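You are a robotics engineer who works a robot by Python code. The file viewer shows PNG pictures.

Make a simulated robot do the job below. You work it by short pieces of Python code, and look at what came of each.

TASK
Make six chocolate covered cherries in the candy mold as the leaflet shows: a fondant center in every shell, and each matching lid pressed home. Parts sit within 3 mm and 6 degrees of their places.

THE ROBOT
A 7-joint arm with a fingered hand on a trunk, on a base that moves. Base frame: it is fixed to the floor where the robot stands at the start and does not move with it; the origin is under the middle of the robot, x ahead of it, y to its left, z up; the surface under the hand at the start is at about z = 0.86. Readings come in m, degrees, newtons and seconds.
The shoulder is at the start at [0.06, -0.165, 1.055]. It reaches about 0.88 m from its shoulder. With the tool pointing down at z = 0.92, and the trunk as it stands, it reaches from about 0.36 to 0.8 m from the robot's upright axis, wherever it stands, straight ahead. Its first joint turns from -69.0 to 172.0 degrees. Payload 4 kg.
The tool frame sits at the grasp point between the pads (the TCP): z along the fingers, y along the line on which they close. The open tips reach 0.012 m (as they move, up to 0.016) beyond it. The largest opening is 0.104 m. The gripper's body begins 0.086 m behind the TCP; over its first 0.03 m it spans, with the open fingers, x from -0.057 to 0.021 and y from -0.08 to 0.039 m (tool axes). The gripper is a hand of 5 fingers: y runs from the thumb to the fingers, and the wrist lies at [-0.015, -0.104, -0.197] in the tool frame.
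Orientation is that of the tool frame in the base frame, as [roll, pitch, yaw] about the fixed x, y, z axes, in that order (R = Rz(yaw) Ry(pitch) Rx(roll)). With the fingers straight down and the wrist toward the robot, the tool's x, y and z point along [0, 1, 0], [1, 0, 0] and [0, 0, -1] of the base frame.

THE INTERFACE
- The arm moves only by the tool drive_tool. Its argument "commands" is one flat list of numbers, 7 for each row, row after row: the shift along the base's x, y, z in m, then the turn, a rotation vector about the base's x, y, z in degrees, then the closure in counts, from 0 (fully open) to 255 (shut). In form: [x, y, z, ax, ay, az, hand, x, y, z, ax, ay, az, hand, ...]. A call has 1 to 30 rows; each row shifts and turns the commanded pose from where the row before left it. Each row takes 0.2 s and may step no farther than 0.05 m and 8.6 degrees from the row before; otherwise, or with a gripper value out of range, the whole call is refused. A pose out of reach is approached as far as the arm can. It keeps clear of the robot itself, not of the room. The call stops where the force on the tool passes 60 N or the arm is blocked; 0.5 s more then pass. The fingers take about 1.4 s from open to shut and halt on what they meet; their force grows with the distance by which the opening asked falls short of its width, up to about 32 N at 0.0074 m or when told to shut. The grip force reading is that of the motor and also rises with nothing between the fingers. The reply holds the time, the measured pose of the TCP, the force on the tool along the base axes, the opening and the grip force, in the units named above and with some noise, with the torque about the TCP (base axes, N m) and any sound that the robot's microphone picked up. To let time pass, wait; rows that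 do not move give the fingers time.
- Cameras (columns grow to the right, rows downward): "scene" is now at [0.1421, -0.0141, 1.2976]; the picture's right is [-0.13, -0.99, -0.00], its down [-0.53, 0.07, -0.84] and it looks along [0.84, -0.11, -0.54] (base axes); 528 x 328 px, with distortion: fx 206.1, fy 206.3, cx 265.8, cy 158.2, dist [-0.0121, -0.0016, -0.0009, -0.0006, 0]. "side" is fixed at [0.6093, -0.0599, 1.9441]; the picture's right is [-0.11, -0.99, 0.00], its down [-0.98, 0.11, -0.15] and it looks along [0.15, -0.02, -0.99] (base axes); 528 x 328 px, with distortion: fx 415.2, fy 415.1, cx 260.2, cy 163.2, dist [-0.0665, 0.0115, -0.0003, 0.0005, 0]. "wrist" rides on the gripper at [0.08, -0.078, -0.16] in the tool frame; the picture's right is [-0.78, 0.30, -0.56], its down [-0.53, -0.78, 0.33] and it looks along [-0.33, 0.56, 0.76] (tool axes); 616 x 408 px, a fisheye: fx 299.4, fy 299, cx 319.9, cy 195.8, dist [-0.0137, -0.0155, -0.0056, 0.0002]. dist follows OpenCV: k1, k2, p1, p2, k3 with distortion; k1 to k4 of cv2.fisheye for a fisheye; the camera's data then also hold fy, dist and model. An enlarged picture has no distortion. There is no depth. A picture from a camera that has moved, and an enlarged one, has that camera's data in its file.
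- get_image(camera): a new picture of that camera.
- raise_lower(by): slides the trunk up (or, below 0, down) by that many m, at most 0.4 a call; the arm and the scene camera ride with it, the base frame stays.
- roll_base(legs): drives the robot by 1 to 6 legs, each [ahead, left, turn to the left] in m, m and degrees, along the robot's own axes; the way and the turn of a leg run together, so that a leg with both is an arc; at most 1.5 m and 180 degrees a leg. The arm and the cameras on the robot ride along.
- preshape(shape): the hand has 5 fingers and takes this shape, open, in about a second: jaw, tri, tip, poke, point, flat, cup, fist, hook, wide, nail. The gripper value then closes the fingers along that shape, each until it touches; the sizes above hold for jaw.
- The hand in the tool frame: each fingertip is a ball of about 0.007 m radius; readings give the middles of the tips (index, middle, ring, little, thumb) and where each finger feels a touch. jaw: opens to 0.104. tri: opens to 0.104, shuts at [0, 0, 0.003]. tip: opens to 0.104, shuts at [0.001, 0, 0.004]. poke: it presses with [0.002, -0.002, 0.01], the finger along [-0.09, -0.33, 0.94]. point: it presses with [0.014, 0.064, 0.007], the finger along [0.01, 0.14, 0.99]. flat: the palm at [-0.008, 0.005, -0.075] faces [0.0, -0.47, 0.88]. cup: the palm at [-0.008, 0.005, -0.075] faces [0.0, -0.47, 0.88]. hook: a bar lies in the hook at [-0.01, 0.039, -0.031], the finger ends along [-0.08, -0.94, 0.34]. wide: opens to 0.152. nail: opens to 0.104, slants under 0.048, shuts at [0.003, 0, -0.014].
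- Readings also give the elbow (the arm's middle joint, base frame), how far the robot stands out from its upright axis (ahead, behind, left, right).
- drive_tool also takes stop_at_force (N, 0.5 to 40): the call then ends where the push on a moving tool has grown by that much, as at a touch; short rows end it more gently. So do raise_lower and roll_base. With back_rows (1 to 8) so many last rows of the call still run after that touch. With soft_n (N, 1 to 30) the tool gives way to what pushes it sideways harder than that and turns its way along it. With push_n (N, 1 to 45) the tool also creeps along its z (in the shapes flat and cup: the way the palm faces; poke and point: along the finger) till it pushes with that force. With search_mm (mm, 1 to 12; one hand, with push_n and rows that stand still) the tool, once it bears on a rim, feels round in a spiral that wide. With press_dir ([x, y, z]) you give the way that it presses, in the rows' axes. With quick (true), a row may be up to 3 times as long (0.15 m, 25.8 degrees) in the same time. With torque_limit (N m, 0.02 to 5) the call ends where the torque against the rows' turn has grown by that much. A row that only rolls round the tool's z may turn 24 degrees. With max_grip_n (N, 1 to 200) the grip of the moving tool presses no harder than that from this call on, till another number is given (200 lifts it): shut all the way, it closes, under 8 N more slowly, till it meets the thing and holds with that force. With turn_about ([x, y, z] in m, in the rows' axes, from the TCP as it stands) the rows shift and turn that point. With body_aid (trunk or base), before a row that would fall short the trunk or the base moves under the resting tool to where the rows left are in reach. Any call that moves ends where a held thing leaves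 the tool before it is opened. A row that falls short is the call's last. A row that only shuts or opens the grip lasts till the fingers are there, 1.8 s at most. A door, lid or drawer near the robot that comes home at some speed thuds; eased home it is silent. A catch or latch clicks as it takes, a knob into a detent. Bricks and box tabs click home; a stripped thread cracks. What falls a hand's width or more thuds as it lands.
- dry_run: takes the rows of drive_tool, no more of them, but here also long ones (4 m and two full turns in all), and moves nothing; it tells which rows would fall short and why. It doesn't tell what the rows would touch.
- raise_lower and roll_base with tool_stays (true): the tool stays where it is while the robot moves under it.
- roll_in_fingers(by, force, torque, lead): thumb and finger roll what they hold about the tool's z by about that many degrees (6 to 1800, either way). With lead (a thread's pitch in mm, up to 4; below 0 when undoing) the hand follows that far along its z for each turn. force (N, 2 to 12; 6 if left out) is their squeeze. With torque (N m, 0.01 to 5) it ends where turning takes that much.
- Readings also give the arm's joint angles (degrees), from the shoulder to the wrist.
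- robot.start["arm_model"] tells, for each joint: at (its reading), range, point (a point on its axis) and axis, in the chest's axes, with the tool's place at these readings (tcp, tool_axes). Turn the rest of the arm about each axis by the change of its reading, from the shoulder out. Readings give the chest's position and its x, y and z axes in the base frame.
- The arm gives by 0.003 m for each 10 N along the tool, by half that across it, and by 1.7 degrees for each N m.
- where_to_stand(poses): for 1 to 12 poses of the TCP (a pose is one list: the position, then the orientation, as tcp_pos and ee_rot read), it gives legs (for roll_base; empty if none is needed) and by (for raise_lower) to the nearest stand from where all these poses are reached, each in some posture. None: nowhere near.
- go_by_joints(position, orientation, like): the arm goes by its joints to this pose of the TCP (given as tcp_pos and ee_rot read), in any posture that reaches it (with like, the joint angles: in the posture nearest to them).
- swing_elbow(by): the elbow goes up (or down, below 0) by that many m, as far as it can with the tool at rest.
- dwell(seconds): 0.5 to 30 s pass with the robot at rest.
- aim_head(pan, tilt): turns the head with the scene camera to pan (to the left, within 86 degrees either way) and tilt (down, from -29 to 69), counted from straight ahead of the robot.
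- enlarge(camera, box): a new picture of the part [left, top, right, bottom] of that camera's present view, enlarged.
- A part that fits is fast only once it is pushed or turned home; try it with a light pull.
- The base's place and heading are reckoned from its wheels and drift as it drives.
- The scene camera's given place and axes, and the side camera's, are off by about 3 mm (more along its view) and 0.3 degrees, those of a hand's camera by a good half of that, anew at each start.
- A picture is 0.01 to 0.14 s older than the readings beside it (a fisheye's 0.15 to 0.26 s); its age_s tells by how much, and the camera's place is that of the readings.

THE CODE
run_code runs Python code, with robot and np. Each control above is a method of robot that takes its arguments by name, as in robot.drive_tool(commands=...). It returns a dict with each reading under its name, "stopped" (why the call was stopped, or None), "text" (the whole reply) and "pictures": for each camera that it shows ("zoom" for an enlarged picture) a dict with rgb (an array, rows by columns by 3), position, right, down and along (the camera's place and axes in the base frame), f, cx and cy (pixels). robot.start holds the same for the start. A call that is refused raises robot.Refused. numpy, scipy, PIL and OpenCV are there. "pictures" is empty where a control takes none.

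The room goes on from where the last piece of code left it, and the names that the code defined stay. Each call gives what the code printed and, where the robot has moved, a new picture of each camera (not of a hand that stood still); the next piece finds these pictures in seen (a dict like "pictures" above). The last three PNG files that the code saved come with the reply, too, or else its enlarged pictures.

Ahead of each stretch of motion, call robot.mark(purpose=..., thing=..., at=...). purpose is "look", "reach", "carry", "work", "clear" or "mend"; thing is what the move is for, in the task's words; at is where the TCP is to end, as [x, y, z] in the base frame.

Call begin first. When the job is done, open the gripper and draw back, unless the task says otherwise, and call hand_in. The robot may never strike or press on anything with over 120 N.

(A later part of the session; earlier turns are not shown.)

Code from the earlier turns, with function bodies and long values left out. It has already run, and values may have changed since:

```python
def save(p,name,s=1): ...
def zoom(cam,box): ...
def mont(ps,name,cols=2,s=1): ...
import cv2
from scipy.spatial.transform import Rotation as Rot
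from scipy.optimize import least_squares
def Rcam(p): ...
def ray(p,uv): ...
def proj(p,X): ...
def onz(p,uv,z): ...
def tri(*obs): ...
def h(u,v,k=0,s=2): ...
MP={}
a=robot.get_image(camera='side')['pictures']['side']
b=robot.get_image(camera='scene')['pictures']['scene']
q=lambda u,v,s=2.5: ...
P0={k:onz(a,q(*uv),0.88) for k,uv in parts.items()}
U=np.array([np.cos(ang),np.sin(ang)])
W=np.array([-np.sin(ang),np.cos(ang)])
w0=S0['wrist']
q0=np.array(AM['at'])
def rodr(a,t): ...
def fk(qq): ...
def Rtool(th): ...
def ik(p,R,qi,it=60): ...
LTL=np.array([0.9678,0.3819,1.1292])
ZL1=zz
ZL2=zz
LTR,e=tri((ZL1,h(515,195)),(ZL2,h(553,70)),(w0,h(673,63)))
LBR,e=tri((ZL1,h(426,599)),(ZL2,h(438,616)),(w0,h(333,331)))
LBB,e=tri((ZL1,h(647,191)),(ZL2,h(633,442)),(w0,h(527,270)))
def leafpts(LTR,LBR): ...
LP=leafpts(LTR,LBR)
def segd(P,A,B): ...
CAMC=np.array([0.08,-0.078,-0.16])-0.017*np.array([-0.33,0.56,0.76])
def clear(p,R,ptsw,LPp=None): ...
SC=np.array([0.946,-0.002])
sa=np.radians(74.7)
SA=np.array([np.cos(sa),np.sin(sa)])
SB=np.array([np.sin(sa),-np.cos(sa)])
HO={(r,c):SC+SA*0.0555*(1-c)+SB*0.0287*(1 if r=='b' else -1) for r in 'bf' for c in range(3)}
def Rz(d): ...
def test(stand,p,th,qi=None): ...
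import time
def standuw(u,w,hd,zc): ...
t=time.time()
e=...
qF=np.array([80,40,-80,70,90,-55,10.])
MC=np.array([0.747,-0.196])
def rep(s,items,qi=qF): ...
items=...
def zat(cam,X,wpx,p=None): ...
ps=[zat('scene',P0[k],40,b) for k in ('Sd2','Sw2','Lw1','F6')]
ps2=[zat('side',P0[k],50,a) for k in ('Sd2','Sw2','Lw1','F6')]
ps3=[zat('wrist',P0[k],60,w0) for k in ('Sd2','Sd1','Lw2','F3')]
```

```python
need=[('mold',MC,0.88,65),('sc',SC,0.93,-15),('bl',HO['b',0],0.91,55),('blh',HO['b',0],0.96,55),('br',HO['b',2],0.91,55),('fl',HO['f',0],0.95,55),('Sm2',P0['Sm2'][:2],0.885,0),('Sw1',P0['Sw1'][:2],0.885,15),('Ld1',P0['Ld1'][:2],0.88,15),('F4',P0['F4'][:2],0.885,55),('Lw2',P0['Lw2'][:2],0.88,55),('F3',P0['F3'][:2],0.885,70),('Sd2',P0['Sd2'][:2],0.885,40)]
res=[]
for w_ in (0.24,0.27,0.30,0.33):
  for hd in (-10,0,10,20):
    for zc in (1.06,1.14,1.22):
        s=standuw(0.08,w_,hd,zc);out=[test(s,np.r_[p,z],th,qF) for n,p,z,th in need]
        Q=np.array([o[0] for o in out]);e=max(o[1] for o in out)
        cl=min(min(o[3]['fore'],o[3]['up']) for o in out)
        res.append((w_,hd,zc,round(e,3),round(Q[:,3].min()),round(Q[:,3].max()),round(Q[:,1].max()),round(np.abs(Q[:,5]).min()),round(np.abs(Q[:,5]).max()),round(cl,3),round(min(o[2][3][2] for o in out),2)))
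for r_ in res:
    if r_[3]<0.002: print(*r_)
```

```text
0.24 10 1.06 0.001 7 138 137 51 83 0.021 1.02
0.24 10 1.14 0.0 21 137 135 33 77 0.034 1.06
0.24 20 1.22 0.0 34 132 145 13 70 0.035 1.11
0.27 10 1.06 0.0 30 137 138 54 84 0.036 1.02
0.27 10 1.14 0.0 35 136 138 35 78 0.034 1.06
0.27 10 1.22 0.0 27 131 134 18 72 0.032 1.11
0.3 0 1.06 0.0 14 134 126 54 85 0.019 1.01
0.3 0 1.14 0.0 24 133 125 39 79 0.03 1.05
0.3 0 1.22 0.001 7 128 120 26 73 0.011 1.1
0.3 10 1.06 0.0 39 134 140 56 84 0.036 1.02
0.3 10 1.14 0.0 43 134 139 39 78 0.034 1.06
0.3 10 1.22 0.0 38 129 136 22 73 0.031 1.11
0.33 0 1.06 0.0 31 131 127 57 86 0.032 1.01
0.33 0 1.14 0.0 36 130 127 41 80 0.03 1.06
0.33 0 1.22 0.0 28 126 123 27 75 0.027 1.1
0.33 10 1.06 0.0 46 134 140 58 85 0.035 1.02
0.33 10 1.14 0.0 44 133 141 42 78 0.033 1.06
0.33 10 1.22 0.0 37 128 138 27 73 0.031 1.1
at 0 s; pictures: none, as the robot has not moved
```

```python
z1=zoom('side',[330,200,528,328]);save(z1,'a.png',2)
z2=zoom('scene',[400,130,528,328]);save(z2,'b.png',2)
z3=zoom('wrist',[380,330,520,408]);save(z3,'c.png',1.5)
print(tri((a,q(1192,326)),(b,q(1002,363))))
for zt in(0.9,0.95,1.0): print(onz(a,q(1176,728),zt),onz(a,q(1225,610),zt))
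```

```text
(array([ 0.7985, -0.6558,  0.8914]), [0.7, 0.7])
[ 0.3955 -0.5601  0.9   ] [ 0.5035 -0.6308  0.9   ]
[ 0.4057 -0.5361  0.95  ] [ 0.5086 -0.6034  0.95  ]
[ 0.416  -0.5122  1.    ] [ 0.5136 -0.5761  1.    ]
at 0 s; pictures: a.png, b.png, c.png
```

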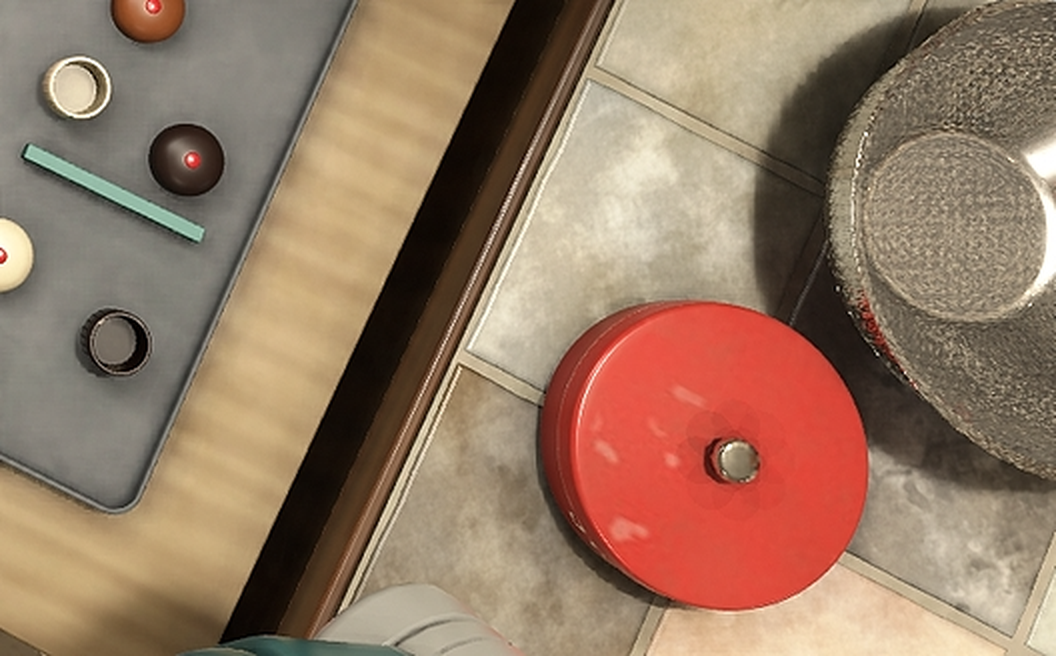

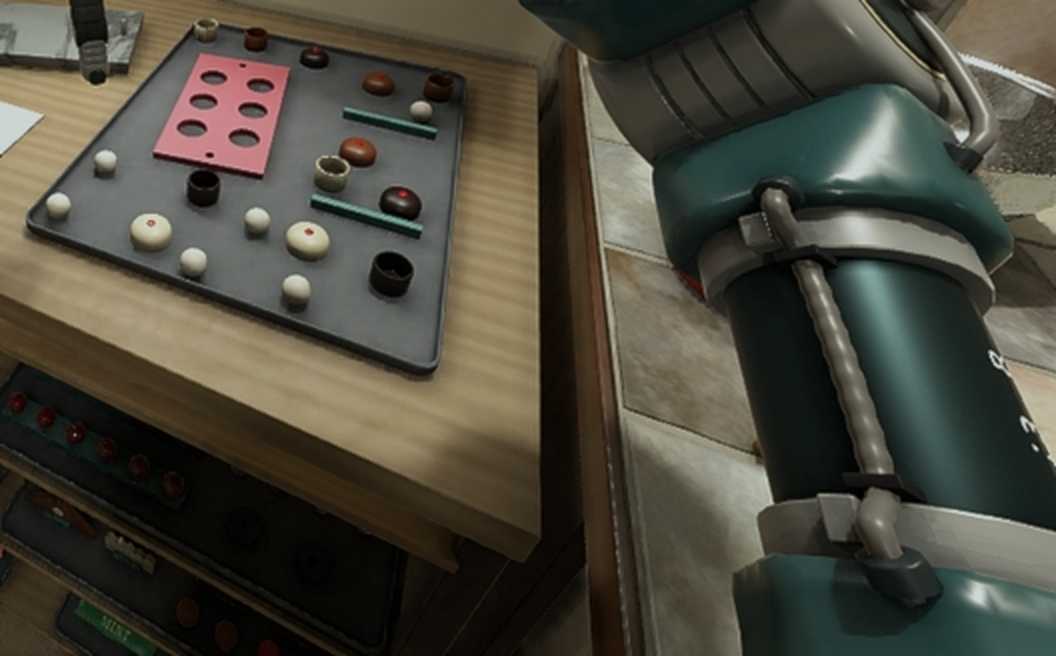

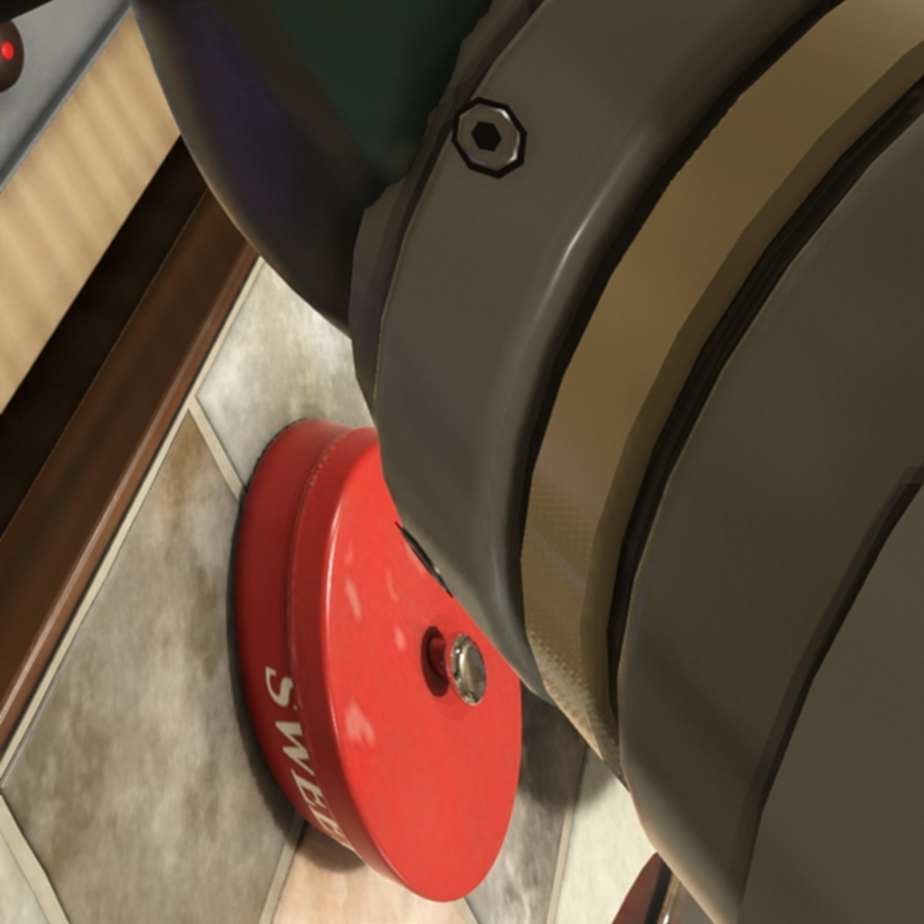

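```python
ST=standuw(0.08,0.32,6,1.0556);print(ST)
C0=np.array(robot.start['chest position'])
def simj(qa,qb,C,hd=0,n=21):
    out=[]
    pa=fk(qa)[0];pb=fk(qb)[0]
    for s in np.linspace(0,1,n):
        t,R,pts,_=fk(qa+(qb-qa)*s)
        d=segd(t[None],pa,pb)
        tw=Rz(hd)@t+C;pw=pts@Rz(hd).T+C
        c=clear(tw,Rz(hd)@R,pw)
        out.append((round(s,2),tw.round(3),round(d,3),pw[3].round(2),round(min(min(c.values()),np.linalg.norm(LP-tw,axis=1).min()-0.07),3)))
    return out
for P1,th in [((0.453,-0.42,1.04),58.8),((0.453,-0.42,1.08),58.8)]:
    qb,e,pts=ik(np.array(P1)-C0,Rtool(th),qF);print(qb.round(0),e)
    for o in simj(q0,qb,C0,n=11): print(*o)
print(robot.where_to_stand(poses=[[*p,z,180,0,90+th] for n,p,z,th in need[:12]])['text'])
```

```text
(np.float64(0.24794097078032915), np.float64(0.21754373125536847), 6, 1.0556)
[  86.   79.  -53.   80.  115. -100.  -47.] 2.5986063481304714e-16
0.0 [ 0.502 -0.026  1.118] 0.0 [ 0.35 -0.31  1.16] 0.153
0.1 [0.47  0.035 1.131] 0.07 [ 0.34 -0.34  1.14] 0.17
0.2 [0.443 0.069 1.206] 0.142 [ 0.33 -0.36  1.13] 0.225
0.3 [0.455 0.046 1.319] 0.218 [ 0.31 -0.39  1.12] 0.255
0.4 [ 0.514 -0.042  1.415] 0.297 [ 0.29 -0.41  1.1 ] 0.285
0.5 [ 0.597 -0.176  1.445] 0.365 [ 0.27 -0.43  1.09] 0.32
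0.6 [ 0.666 -0.314  1.391] 0.376 [ 0.25 -0.45  1.08] 0.359
0.7 [ 0.689 -0.413  1.277] 0.324 [ 0.22 -0.46  1.08] 0.397
0.8 [ 0.652 -0.453  1.152] 0.23 [ 0.2  -0.48  1.07] 0.426
0.9 [ 0.566 -0.444  1.066] 0.119 [ 0.17 -0.49  1.07] 0.443
1.0 [ 0.453 -0.42   1.04 ] 0.0 [ 0.14 -0.5   1.06] 0.47
[  95.   75.  -55.   76.  113. -106.  -45.] 2.649564307106444e-16
0.0 [ 0.502 -0.026  1.118] 0.0 [ 0.35 -0.31  1.16] 0.153
0.1 [0.471 0.039 1.137] 0.074 [ 0.34 -0.34  1.15] 0.172
0.2 [0.444 0.074 1.22 ] 0.154 [ 0.33 -0.36  1.14] 0.231
0.3 [0.455 0.051 1.34 ] 0.239 [ 0.31 -0.38  1.13] 0.266
0.4 [ 0.511 -0.04   1.443] 0.325 [ 0.29 -0.4   1.12] 0.304
0.5 [ 0.592 -0.178  1.479] 0.388 [ 0.28 -0.42  1.11] 0.344
0.6 [ 0.66  -0.319  1.428] 0.386 [ 0.26 -0.44  1.1 ] 0.383
0.7 [ 0.683 -0.417  1.316] 0.325 [ 0.23 -0.45  1.1 ] 0.414
0.8 [ 0.649 -0.453  1.192] 0.229 [ 0.21 -0.47  1.09] 0.432
0.9 [ 0.566 -0.442  1.107] 0.118 [ 0.19 -0.48  1.08] 0.438
1.0 [ 0.453 -0.42   1.08 ] 0.0 [ 0.16 -0.49  1.08] 0.468
legs: [[0.3, 0.225, 0.0], [0.0, 0.0, 30.0]]
by: 0.0
at 0 s; pictures: scene, wrist, side
```

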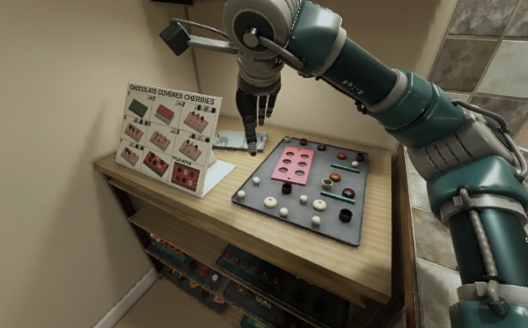

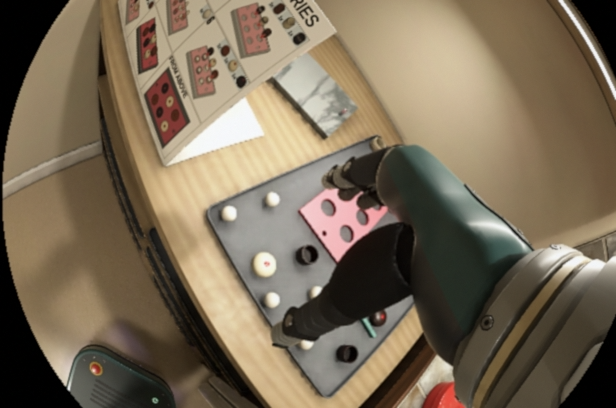

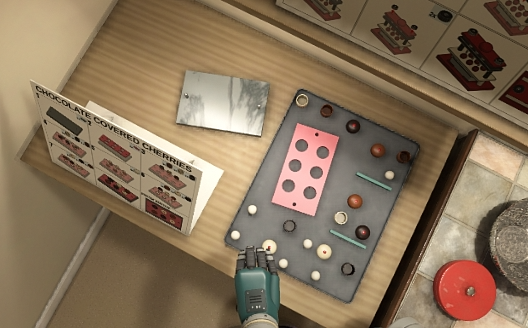

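```python
qb,e,pts=ik(np.array([0.453,-0.44,1.07])-C0,Rtool(58.8),qF);print(qb.round(0),e)
robot.mark(purpose='reach',thing='candy mold',at=[0.453,-0.44,1.07])
try:
    r=robot.go_by_joints(position=[0.453,-0.44,1.07],orientation=[180,0,148.8],like=[float(x) for x in qb]);print(r['text'])
except robot.Refused as ex: print('refused',ex)
```

```text
[  94.   76.  -55.   73.  113. -106.  -49.] 2.0061469875082193e-16
time: 6.6
tcp_pos: [0.4522, -0.441, 1.0704]
ee_rot: [179.8, -0.2, 148.9]
force: [-0.2, 0.0, 0.4]
ft_torque: [0.01, 0.03, 0.02]
finger_gap: 0.1037
gripper_force: 0.1
shape: jaw
fingertips: [[0.006, 0.0575, 0.0034], [-0.0116, 0.0587, 0.0038], [-0.0282, 0.059, 0.0001], [-0.043, 0.0566, -0.0191], [0.0003, -0.0586, 0.0024]]
joint angles: [93.4, 75.3, -52.7, 73.9, 112.3, -107.4, -47.3]
elbow: [0.1638, -0.4892, 1.0734]
trunk travel left (down, up): [-0.55, 0.36]
robot x, y, heading: [0.0023, -0.0023, 0.1]
stands out: [0.529, 0.24, 0.24, 0.592]
chest position: [0.0019, -0.0052, 1.055]
chest axes: [[1.0, 0.0, -0.0017], [0.0, 1.0, 0.0043], [0.0017, -0.0043, 1.0]]
head pan, tilt: [-7.5, 32.4]
at 7 s; pictures: scene, wrist, side
```

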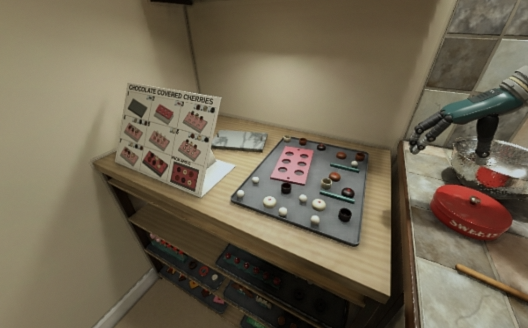

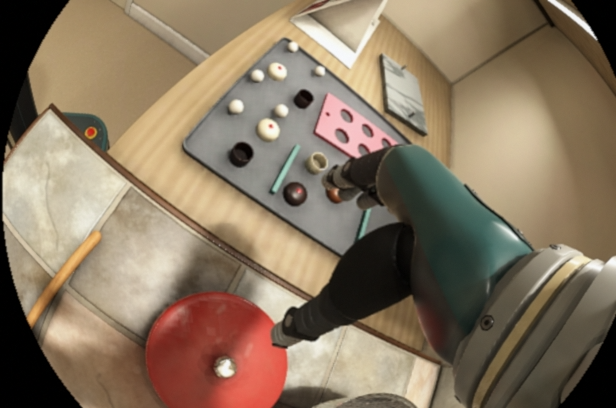

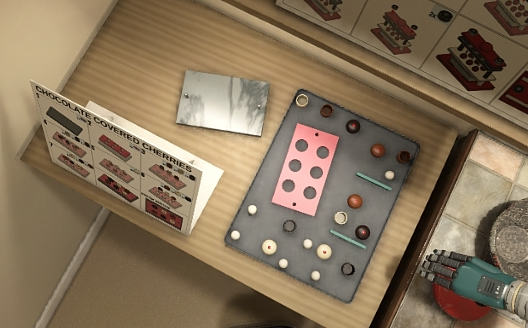

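```python
LIB={}
def grab(tag,cam,X,wpx,p):
    z=zat(cam,X,wpx,p);LIB[(tag,cam)]=z;return z
a=seen['side'];b=seen['scene'];w1=seen['wrist']
TG=dict(P0);TG.update({k:MP[k] for k in ('h1','h2','H1','H2','H3','H4','H5','H6')})
TG['pinL']=np.array([0.9716,0.0903,0.895]);TG['pinR']=np.array([0.9208,-0.0943,0.895])
for k,X in TG.items():
    grab(k+'_0','side',X,80,a);grab(k+'_0','scene',X,80,b)
print({k:v for k,v in b.items() if k!='rgb'})
z=zoom('scene',[140,0,300,60]);save(z,'a.png',2);ZSH=z
mont([LIB[(k+'_0',c)] for k in('pinL','pinR') for c in('side','scene')],'b.png',2,1.5)
z=zoom('wrist',[430,0,616,200]);save(z,'c.png',1.5);ZSW=z
```

```text
{'position': array([ 0.1409, -0.0171,  1.2961]), 'right': array([-0.13  , -0.9915, -0.004 ]), 'down': array([-0.5332,  0.0733, -0.8428]), 'along': array([ 0.836 , -0.1074, -0.5382]), 'f': 206.1, 'cx': 265.8, 'cy': 158.2, 'fy': 206.3, 'dist': array([-0.0121, -0.0016, -0.0009, -0.0006,  0.    ]), 'model': 'radial', 'age_s': 0.052}
at 7 s; pictures: a.png, b.png, c.png
```

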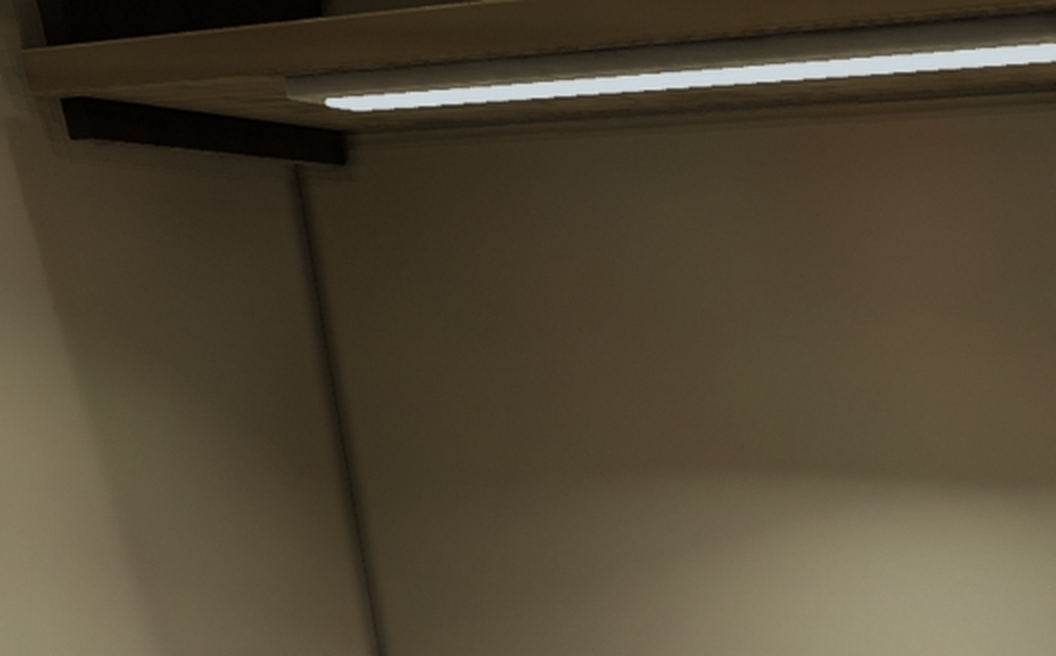

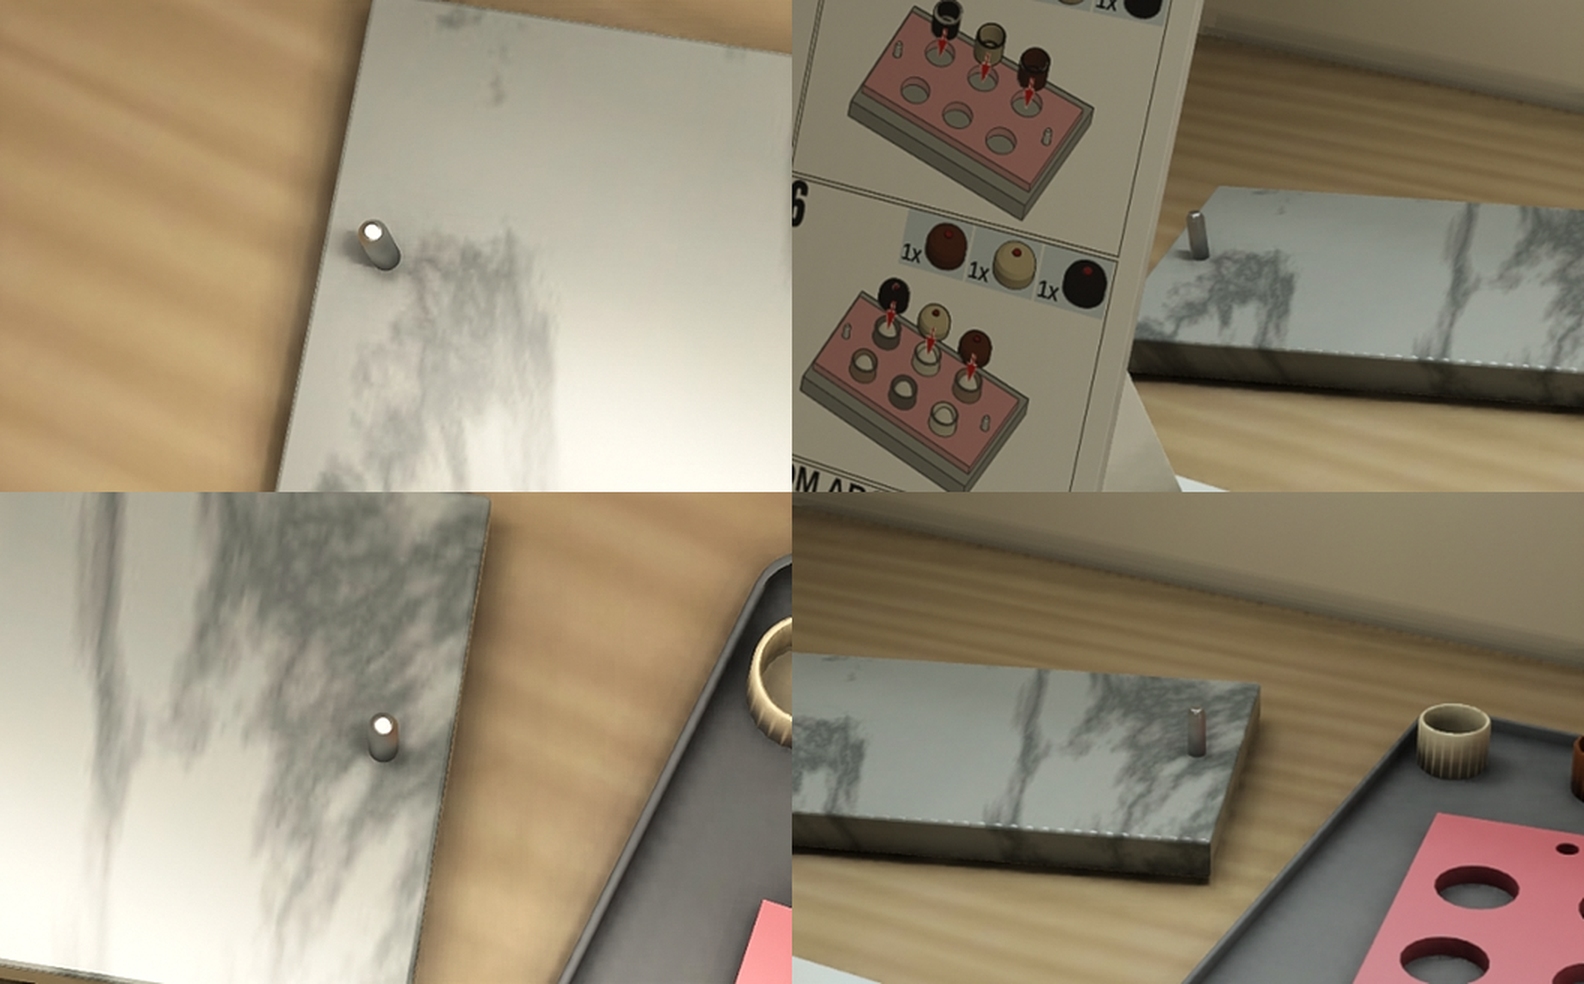

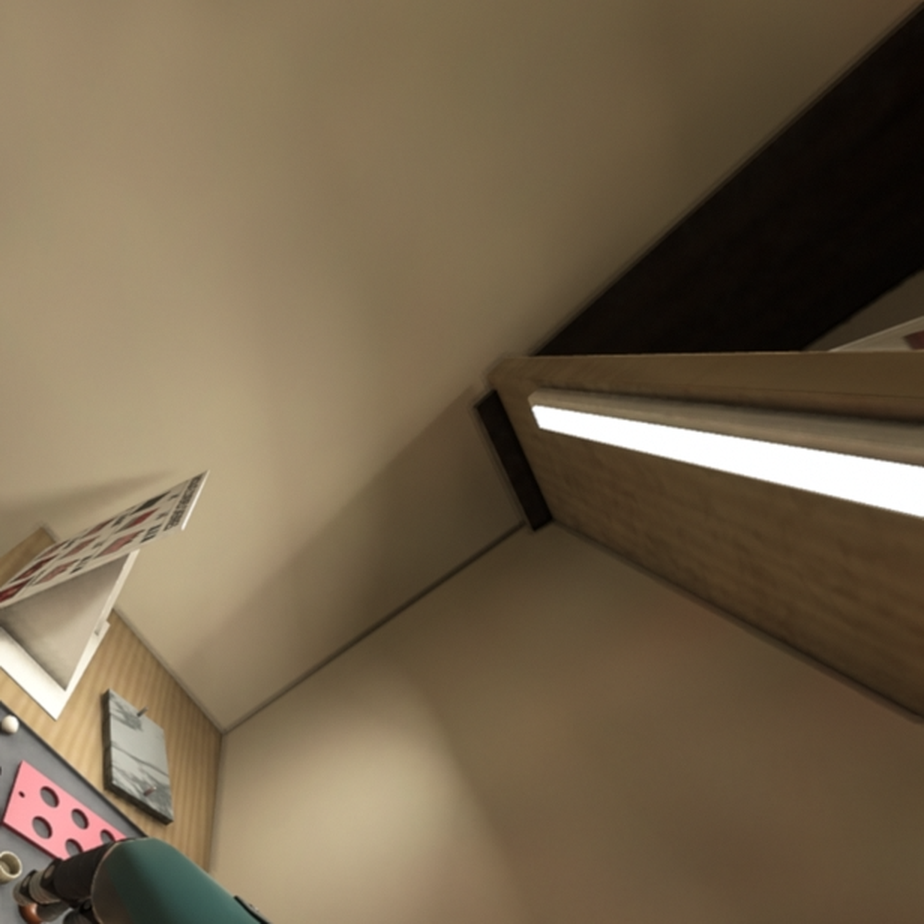

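```python
robot.mark(purpose='reach',thing='candy mold',at=[0.745,-0.175,1.07])
r=robot.roll_base(legs=[[0.250,0.215,6]]);print(r['text'])
r=robot.preshape(shape='wide');print(r['text'])
```

```text
time: 9.2
tcp_pos: [0.7359, -0.1612, 1.0682]
ee_rot: [179.8, -0.1, 154.7]
force: [0.2, 0.3, 0.3]
ft_torque: [0.0, 0.01, -0.02]
finger_gap: 0.1037
gripper_force: 0.1
shape: jaw
fingertips: [[0.006, 0.0575, 0.0034], [-0.0116, 0.0587, 0.0038], [-0.0282, 0.059, 0.0001], [-0.043, 0.0566, -0.0191], [0.0003, -0.0586, 0.0024]]
joint angles: [93.3, 75.2, -52.7, 74.0, 112.3, -107.2, -47.2]
elbow: [0.4514, -0.2421, 1.0711]
trunk travel left (down, up): [-0.548, 0.362]
robot x, y, heading: [0.2405, 0.2303, 5.7]
stands out: [0.53, 0.24, 0.24, 0.591]
chest position: [0.2429, 0.2265, 1.0537]
chest axes: [[0.9949, 0.1007, -0.002], [-0.1007, 0.9949, 0.0041], [0.0024, -0.0039, 1.0]]
head pan, tilt: [-7.5, 32.4]
time: 10.1
tcp_pos: [0.7357, -0.1613, 1.0684]
ee_rot: [179.7, -0.1, 154.7]
force: [-0.1, 0.1, 0.7]
ft_torque: [0.02, 0.02, -0.04]
finger_gap: 0.1502
gripper_force: 0.1
shape: wide
fingertips: [[0.0057, 0.0832, -0.0135], [-0.0101, 0.0828, -0.0122], [-0.0282, 0.0806, -0.0143], [-0.0452, 0.0742, -0.0338], [-0.0011, -0.0833, -0.014]]
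joint angles: [93.3, 75.3, -52.7, 74.0, 112.3, -107.2, -47.3]
elbow: [0.4514, -0.2421, 1.0711]
trunk travel left (down, up): [-0.548, 0.362]
robot x, y, heading: [0.2409, 0.2306, 5.7]
stands out: [0.54, 0.24, 0.24, 0.592]
chest position: [0.243, 0.2266, 1.0537]
chest axes: [[0.9949, 0.1006, -0.0018], [-0.1006, 0.9949, 0.0042], [0.0022, -0.004, 1.0]]
head pan, tilt: [-7.5, 32.4]
at 10 s; pictures: scene, wrist, side
```

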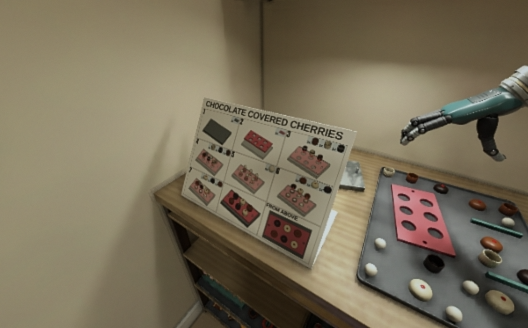

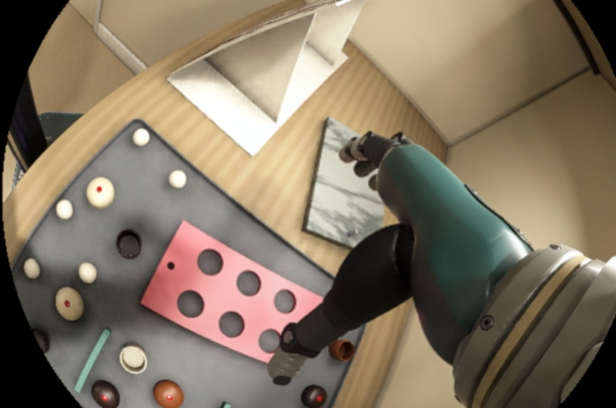

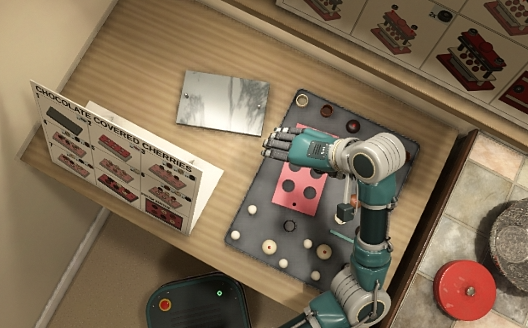

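```python
for i in range(3):
    r=robot.get_image(camera='wrist');p=r['pictures']['wrist'];print(p['position'],p['right'],p['along'],r.get('tcp_pos'),r.get('ee_rot'))
print(r['text'])
a=seen['side'];b=seen['scene'];w2=seen['wrist']
print({k:v for k,v in b.items() if k!='rgb'})
z=zoom('scene',[392,95,528,180]);save(z,'a.png',2);ZH_scene=z
z=zoom('side',[252,115,352,177]);save(z,'b.png',2);ZH_side=z
z=zoom('wrist',[200,110,440,400]);save(z,'c.png',2);ZH_w=z
```

```text
[ 0.6315 -0.1974  1.2299] [ 0.8277 -0.0669  0.5572] [ 0.5407  0.3608 -0.76  ] None None
[ 0.6315 -0.1974  1.2299] [ 0.8277 -0.0669  0.5572] [ 0.5407  0.3608 -0.76  ] None None
[ 0.6315 -0.1974  1.2299] [ 0.8277 -0.0669  0.5572] [ 0.5407  0.3608 -0.76  ] None None
taken
{'position': array([0.3833, 0.2277, 1.2961]), 'right': array([-0.0296, -0.9996, -0.004 ]), 'down': array([-0.5379,  0.0193, -0.8428]), 'along': array([ 0.8425, -0.0228, -0.5382]), 'f': 206.1, 'cx': 265.8, 'cy': 158.2, 'fy': 206.3, 'dist': array([-0.0121, -0.0016, -0.0009, -0.0006,  0.    ]), 'model': 'radial', 'age_s': 0.026}
at 10 s; pictures: a.png, b.png, c.png
```

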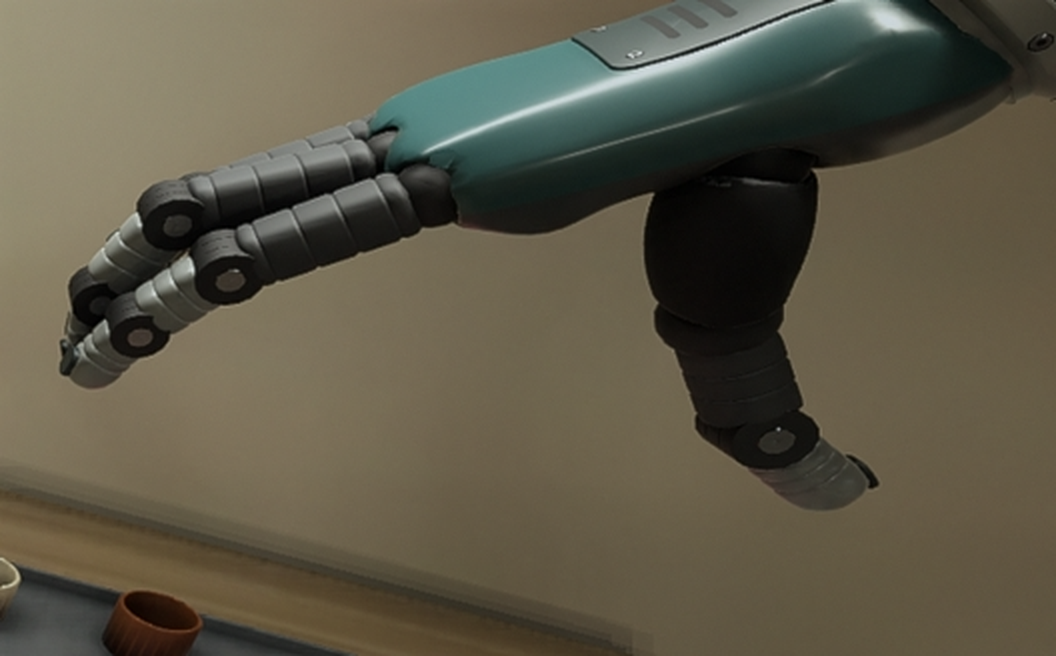

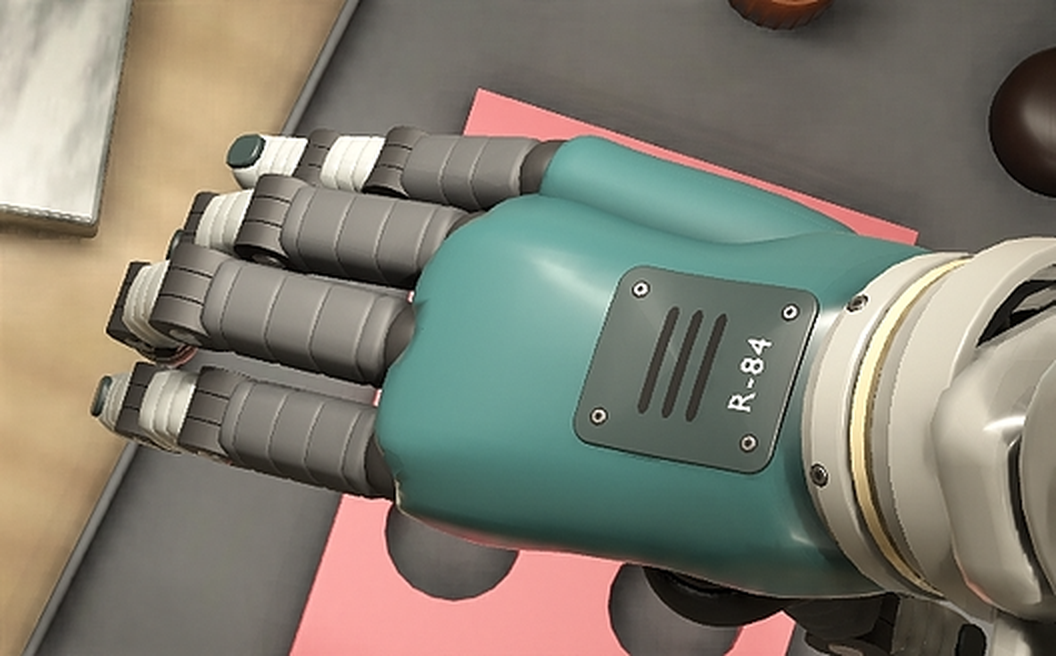

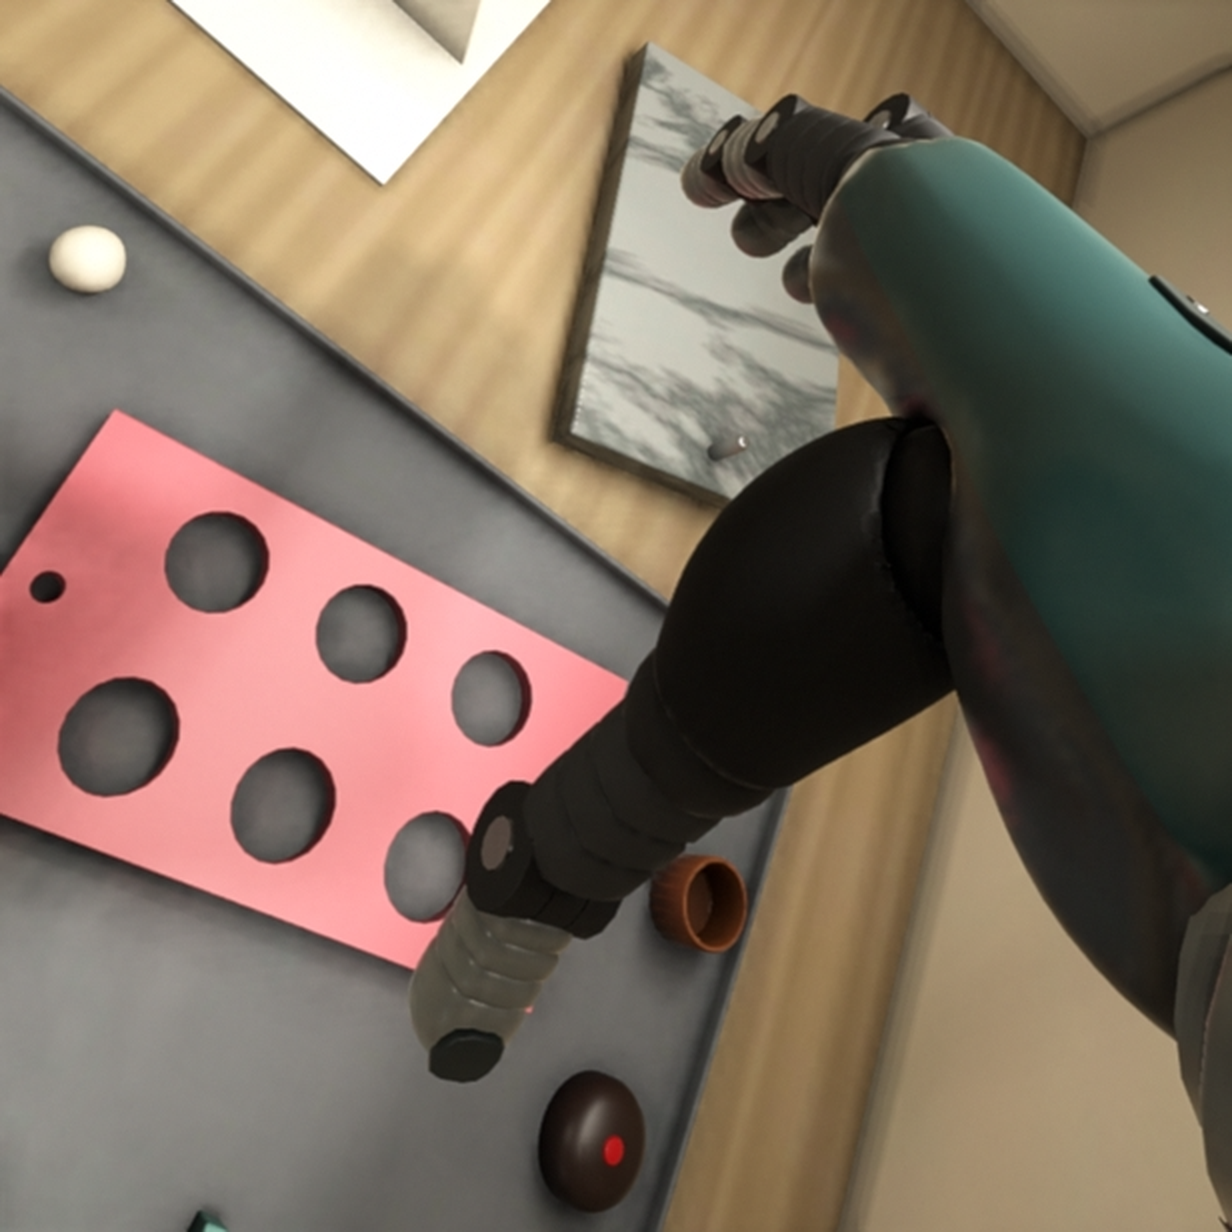

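```python
def Rr(r): return Rot.from_euler('xyz',r['ee_rot'],degrees=True).as_matrix()
def intool(p,uv,tcp,R,x):
    o,d=ray(p,uv);o=(o-tcp)@R;d=d@R;return o+d*(x-o[0])/d[0]
tcp=np.array([0.7357,-0.1613,1.0684]);R=Rot.from_euler('xyz',[179.7,-0.1,154.7],degrees=True).as_matrix()
for n,u1,u2 in [('thIP',(778,441),(497,843)),('iDIP',(141,338),(718,140)),('iPIP',(230,280),(766,125))]:
    X,e=tri((ZH_scene,h(*u1)),(ZH_w,h(*u2)));print(n,(X-tcp)@R,e)
R_0=Rtool(0);t0=np.array(robot.start['tcp_pos'])
print('jaw thumb IP',intool(w0,h(578,643),t0,R_0,0.009),'DIP',intool(w0,h(661,345),t0,R_0,0.013),'PIP',intool(w0,h(697,327),t0,R_0,0.013))
print(proj(ZH_scene,tcp+R@np.array([-0.0011,-0.0833,-0.014]))*2,proj(ZH_w,tcp+R@np.array([-0.0011,-0.0833,-0.014]))*2,proj(ZH_scene,tcp+R@np.array([0.0057,0.0832,-0.0135]))*2,proj(ZH_w,tcp+R@np.array([0.0057,0.0832,-0.0135]))*2)
```

```text
thIP [ 0.0108 -0.0614 -0.0295] [1.0, 1.0]
iDIP [ 0.0112  0.0757 -0.0275] [2.0, 2.0]
iPIP [ 0.0139  0.0624 -0.0492] [1.8, 1.8]
jaw thumb IP [ 0.009  -0.0518 -0.0195] DIP [ 0.013   0.0542 -0.0103] PIP [ 0.013   0.0506 -0.0319]
[825.3492 485.0093] [ 449.1497 1045.4432] [ 91.8182 374.1838] [712.3269 156.6323]
at 10 s; pictures: none, as the robot has not moved
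```

```python
for p,t,e in [(w0,robot.start['tcp_pos'],robot.start['ee_rot']),(w1,[0.4522,-0.441,1.0704],[179.8,-0.2,148.9]),(w2,[0.7357,-0.1613,1.0684],[179.7,-0.1,154.7])]:
    R=Rot.from_euler('xyz',e,degrees=True).as_matrix()
    print((p['position']-np.array(t))@R,(R.T@Rcam(p)).T.ravel())
print(r.keys(), robot.start['tcp_pos'],robot.start['ee_rot'])
```

```text
[ 0.0793 -0.0767 -0.1601] [-0.7765  0.2976 -0.5554 -0.5351 -0.7769  0.3318 -0.3327  0.5549  0.7625]
[ 0.0808 -0.0772 -0.1598] [-0.7749  0.2955 -0.5588 -0.5352 -0.7771  0.3312 -0.3363  0.5557  0.7603]
[ 0.0791 -0.0763 -0.1618] [-0.7759  0.2962 -0.557  -0.5339 -0.7786  0.3298 -0.336   0.5533  0.7622]
dict_keys(['stopped', 'text', 'taken', 'pictures']) [0.506, -0.0267, 1.1151] [180.0, 0.0, 90.0]
at 10 s; pictures: none, as the robot has not moved
```

```python
from scipy.ndimage import map_coordinates, gaussian_filter, gaussian_filter1d
from PIL import ImageDraw
def samp(img,uv):
    if img.ndim==2: return map_coordinates(img,[uv[...,1],uv[...,0]],order=1,mode='nearest')
    return np.stack([samp(img[...,c],uv) for c in range(img.shape[2])],-1)
def rect(p,X,half=0.03,n=300):
    g=np.linspace(half,-half,n);xx,yy=np.meshgrid(g,g,indexing='ij')
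    uv=proj(p,np.c_[X[0]+xx.ravel(),X[1]+yy.ravel(),np.full(n*n,X[2])]).reshape(n,n,2)
    return samp(p['rgb'].astype(float),uv).astype(np.uint8)
def fitc(P,w=None,r=None):
    def f(x): return (np.linalg.norm(P-x[:2],axis=1)-(x[2] if r is None else r))*1000
    c=P.mean(0);x0=np.r_[c,np.linalg.norm(P-c,axis=1).mean()]
    s=least_squares(f,x0,loss='cauchy',f_scale=0.15,x_scale=1e-3);res=f(s.x)
    return s.x[:2],(s.x[2] if r is None else r),res
def circ(p,X,r,feat,sign,rng=0.004,it=3,fixr=False,n=72):
    """edge circle on plane z=X[2]; sign=+1: feat rises outward"""
    F=gaussian_filter(feat(p['rgb'].astype(float)),0.7);X=np.array(X,float);H,Wd=F.shape
    an=np.linspace(0,2*np.pi,n,endpoint=False);D=np.c_[np.cos(an),np.sin(an)]
    for k in range(it):
        rr=np.linspace(max(r-rng,0.0003),r+rng,81)
        P=X[:2]+D[:,None,:]*rr[None,:,None]
        uv=proj(p,np.c_[P.reshape(-1,2),np.full(n*81,X[2])]).reshape(n,81,2)
        ok=((uv[...,0]>1)&(uv[...,0]<Wd-2)&(uv[...,1]>1)&(uv[...,1]<H-2)).all(1)
        g=sign*gaussian_filter1d(samp(F,uv),1.5,axis=1,order=1)
        j=np.clip(g.argmax(1),1,79);i=np.arange(n);gm=g[i,j]
        den=g[i,j-1]-2*gm+g[i,j+1];off=np.clip(0.5*(g[i,j-1]-g[i,j+1])/np.where(np.abs(den)<1e-9,-1e-9,den),-1,1)
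        ok&=gm>0.25*np.percentile(gm,80)
        if ok.sum()<10: return None
        E=X[:2]+D*(rr[j]+off*(rr[1]-rr[0]))[:,None]
        c,r2,res=fitc(E[ok],r=r if fixr else None);X[:2]=c;r=r2;rng=max(rng*0.5,0.001)
    return dict(X=X,r=r,inl=float((np.abs(res)<0.3).sum()/n),rms=float(np.median(np.abs(res))),uv=proj(p,X))
fR=lambda I:I[...,0]
fPink=lambda I:I[...,0]+0.5*(I[...,0]-I[...,1])
fRed=lambda I:100*(I[...,0]-I[...,1])/(I[...,0]+I[...,1]+20)
fL=lambda I:I.mean(2)
def blob(p,X,feat,thr,half,amin,amax):
    n=200;I=rect(p,X,half,n).astype(float);m=(feat(I)>thr).astype(np.uint8)
    k,lab,st,cen=cv2.connectedComponentsWithStats(m);s=2*half/(n-1);best=None
    for i in range(1,k):
        A=st[i,4]*s*s
        if amin<A<amax:
            Y=np.array([X[0]+half-cen[i][1]*s,X[1]+half-cen[i][0]*s,X[2]]);d=np.linalg.norm(Y-X)
            if best is None or d<best[0]: best=(d,Y)
    return None if best is None else best[1]
def f_hole(p,X,big):
    Y=blob(p,X,lambda I:-(I[...,0]-I[...,1])-(I[...,0]<110)*100,-25,0.036 if big else 0.02,*( (5e-4,1.2e-3) if big else (3e-5,1.3e-4)))
    if Y is None: return None
    return circ(p,Y,0.0166 if big else 0.0046,fPink,1,0.003 if big else 0.002)
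def f_dot(p,X):
    Y=blob(p,X,lambda I:fRed(I)*(I[...,0]>90),50,0.025,1.5e-5,1.2e-4)
    if Y is None: return None
    return circ(p,Y,0.004,fRed,-1,0.002)
HK=['h1','h2','H1','H2','H3','H4','H5','H6'];LK=['Ld1','Lm1','Lm2','Ld2','Lw1','Lw2']
OBS=[]
def addobs(k,p,grp,z,show=True):
    X=np.r_[TG[k][:2],z]
    o=f_hole(p,X,k[0]=='H') if k[0] in 'hH' else f_dot(p,X)
    if o is None: print(k,grp,None);return
    print(k,grp,o['X'],round(o['r']*1000,2),round(o['inl'],2),round(o['rms'],2))
    if o['inl']>0.6: OBS.append((k,grp,p,o['uv']))
for k in HK+LK:
    z=0.875 if k in HK else 0.886
    addobs(k,LIB[(k+'_0','side')],'side',z);addobs(k,LIB[(k+'_0','scene')],'scene0',z)
    for cam,pp,g,wp in (('scene',b,'scene1',80),('wrist',w2,'wrist2',90)):
        u,v=proj(pp,np.r_[TG[k][:2],z])
        if 5<u<pp['rgb'].shape[1]-5 and 5<v<pp['rgb'].shape[0]-5:
            addobs(k,grab(k+'_1',cam,np.r_[TG[k][:2],z],wp,pp),g,z)
```

```text
h1 side None
h1 scene0 None
h1 scene1 None
h1 wrist2 None
h2 side [ 0.6404 -0.1415  0.875 ] 4.2 0.29 0.34
h2 scene0 None
h2 scene1 None
h2 wrist2 None
H1 side None
H1 scene0 None
H1 scene1 None
H1 wrist2 None
H2 side None
H2 scene0 None
H2 scene1 None
H2 wrist2 None
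H3 side [ 0.7601 -0.1679  0.875 ] 16.81 1.0 0.06
H3 scene0 None
H3 scene1 None
H3 wrist2 None
H4 side [ 0.7355 -0.2204  0.875 ] 16.81 0.99 0.07
H4 scene0 None
H4 scene1 None
H4 wrist2 [ 0.7149 -0.2519  0.875 ] 15.94 0.42 0.28
H5 side [ 0.7093 -0.1442  0.875 ] 16.79 1.0 0.05
H5 scene0 None
H5 scene1 None
H5 wrist2 None
H6 side [ 0.6848 -0.1967  0.875 ] 16.81 1.0 0.04
H6 scene0 None
H6 scene1 None
H6 wrist2 None
Ld1 side [ 0.8474 -0.3343  0.886 ] 4.09 1.0 0.04
Ld1 scene0 [ 0.8472 -0.3391  0.886 ] 4.44 0.49 0.35
Ld1 scene1 [ 0.8483 -0.3275  0.886 ] 4.72 0.35 0.5
Ld1 wrist2 [ 0.8514 -0.3303  0.886 ] 4.03 1.0 0.09
Lm1 side [ 0.776  -0.3903  0.886 ] 3.9 1.0 0.05
Lm1 scene0 [ 0.7745 -0.3938  0.886 ] 3.86 0.53 0.23
Lm1 scene1 [ 0.7767 -0.3813  0.886 ] 3.94 0.64 0.21
Lm2 side [ 0.6497 -0.3103  0.886 ] 3.91 1.0 0.04
Lm2 scene0 [ 0.65   -0.3131  0.886 ] 3.9 0.72 0.16
Lm2 scene1 [ 0.653  -0.3014  0.886 ] 3.89 0.92 0.13
Lm2 wrist2 [ 0.6567 -0.3054  0.886 ] 3.77 1.0 0.02
Ld2 side [ 0.5692 -0.3188  0.886 ] 3.95 1.0 0.04
Ld2 scene0 [ 0.57   -0.3209  0.886 ] 4.4 0.68 0.23
Ld2 wrist2 [ 0.5772 -0.3134  0.886 ] 3.93 0.99 0.09
Lw1 side [ 0.5324 -0.2139  0.886 ] 3.8 1.0 0.05
Lw1 scene0 [ 0.5344 -0.2165  0.886 ] 3.66 0.92 0.09
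Lw1 scene1 None
Lw1 wrist2 [ 0.5415 -0.2098  0.886 ] 3.46 0.99 0.06
Lw2 side [ 0.5597 -0.0773  0.886 ] 3.83 1.0 0.04
Lw2 scene0 None
Lw2 scene1 [ 0.5661 -0.0716  0.886 ] 3.68 1.0 0.05
Lw2 wrist2 [ 0.569  -0.0758  0.886 ] 3.61 1.0 0.03
at 10 s; pictures: 131_zoom.png, 132_zoom.png, 133_zoom.png
```

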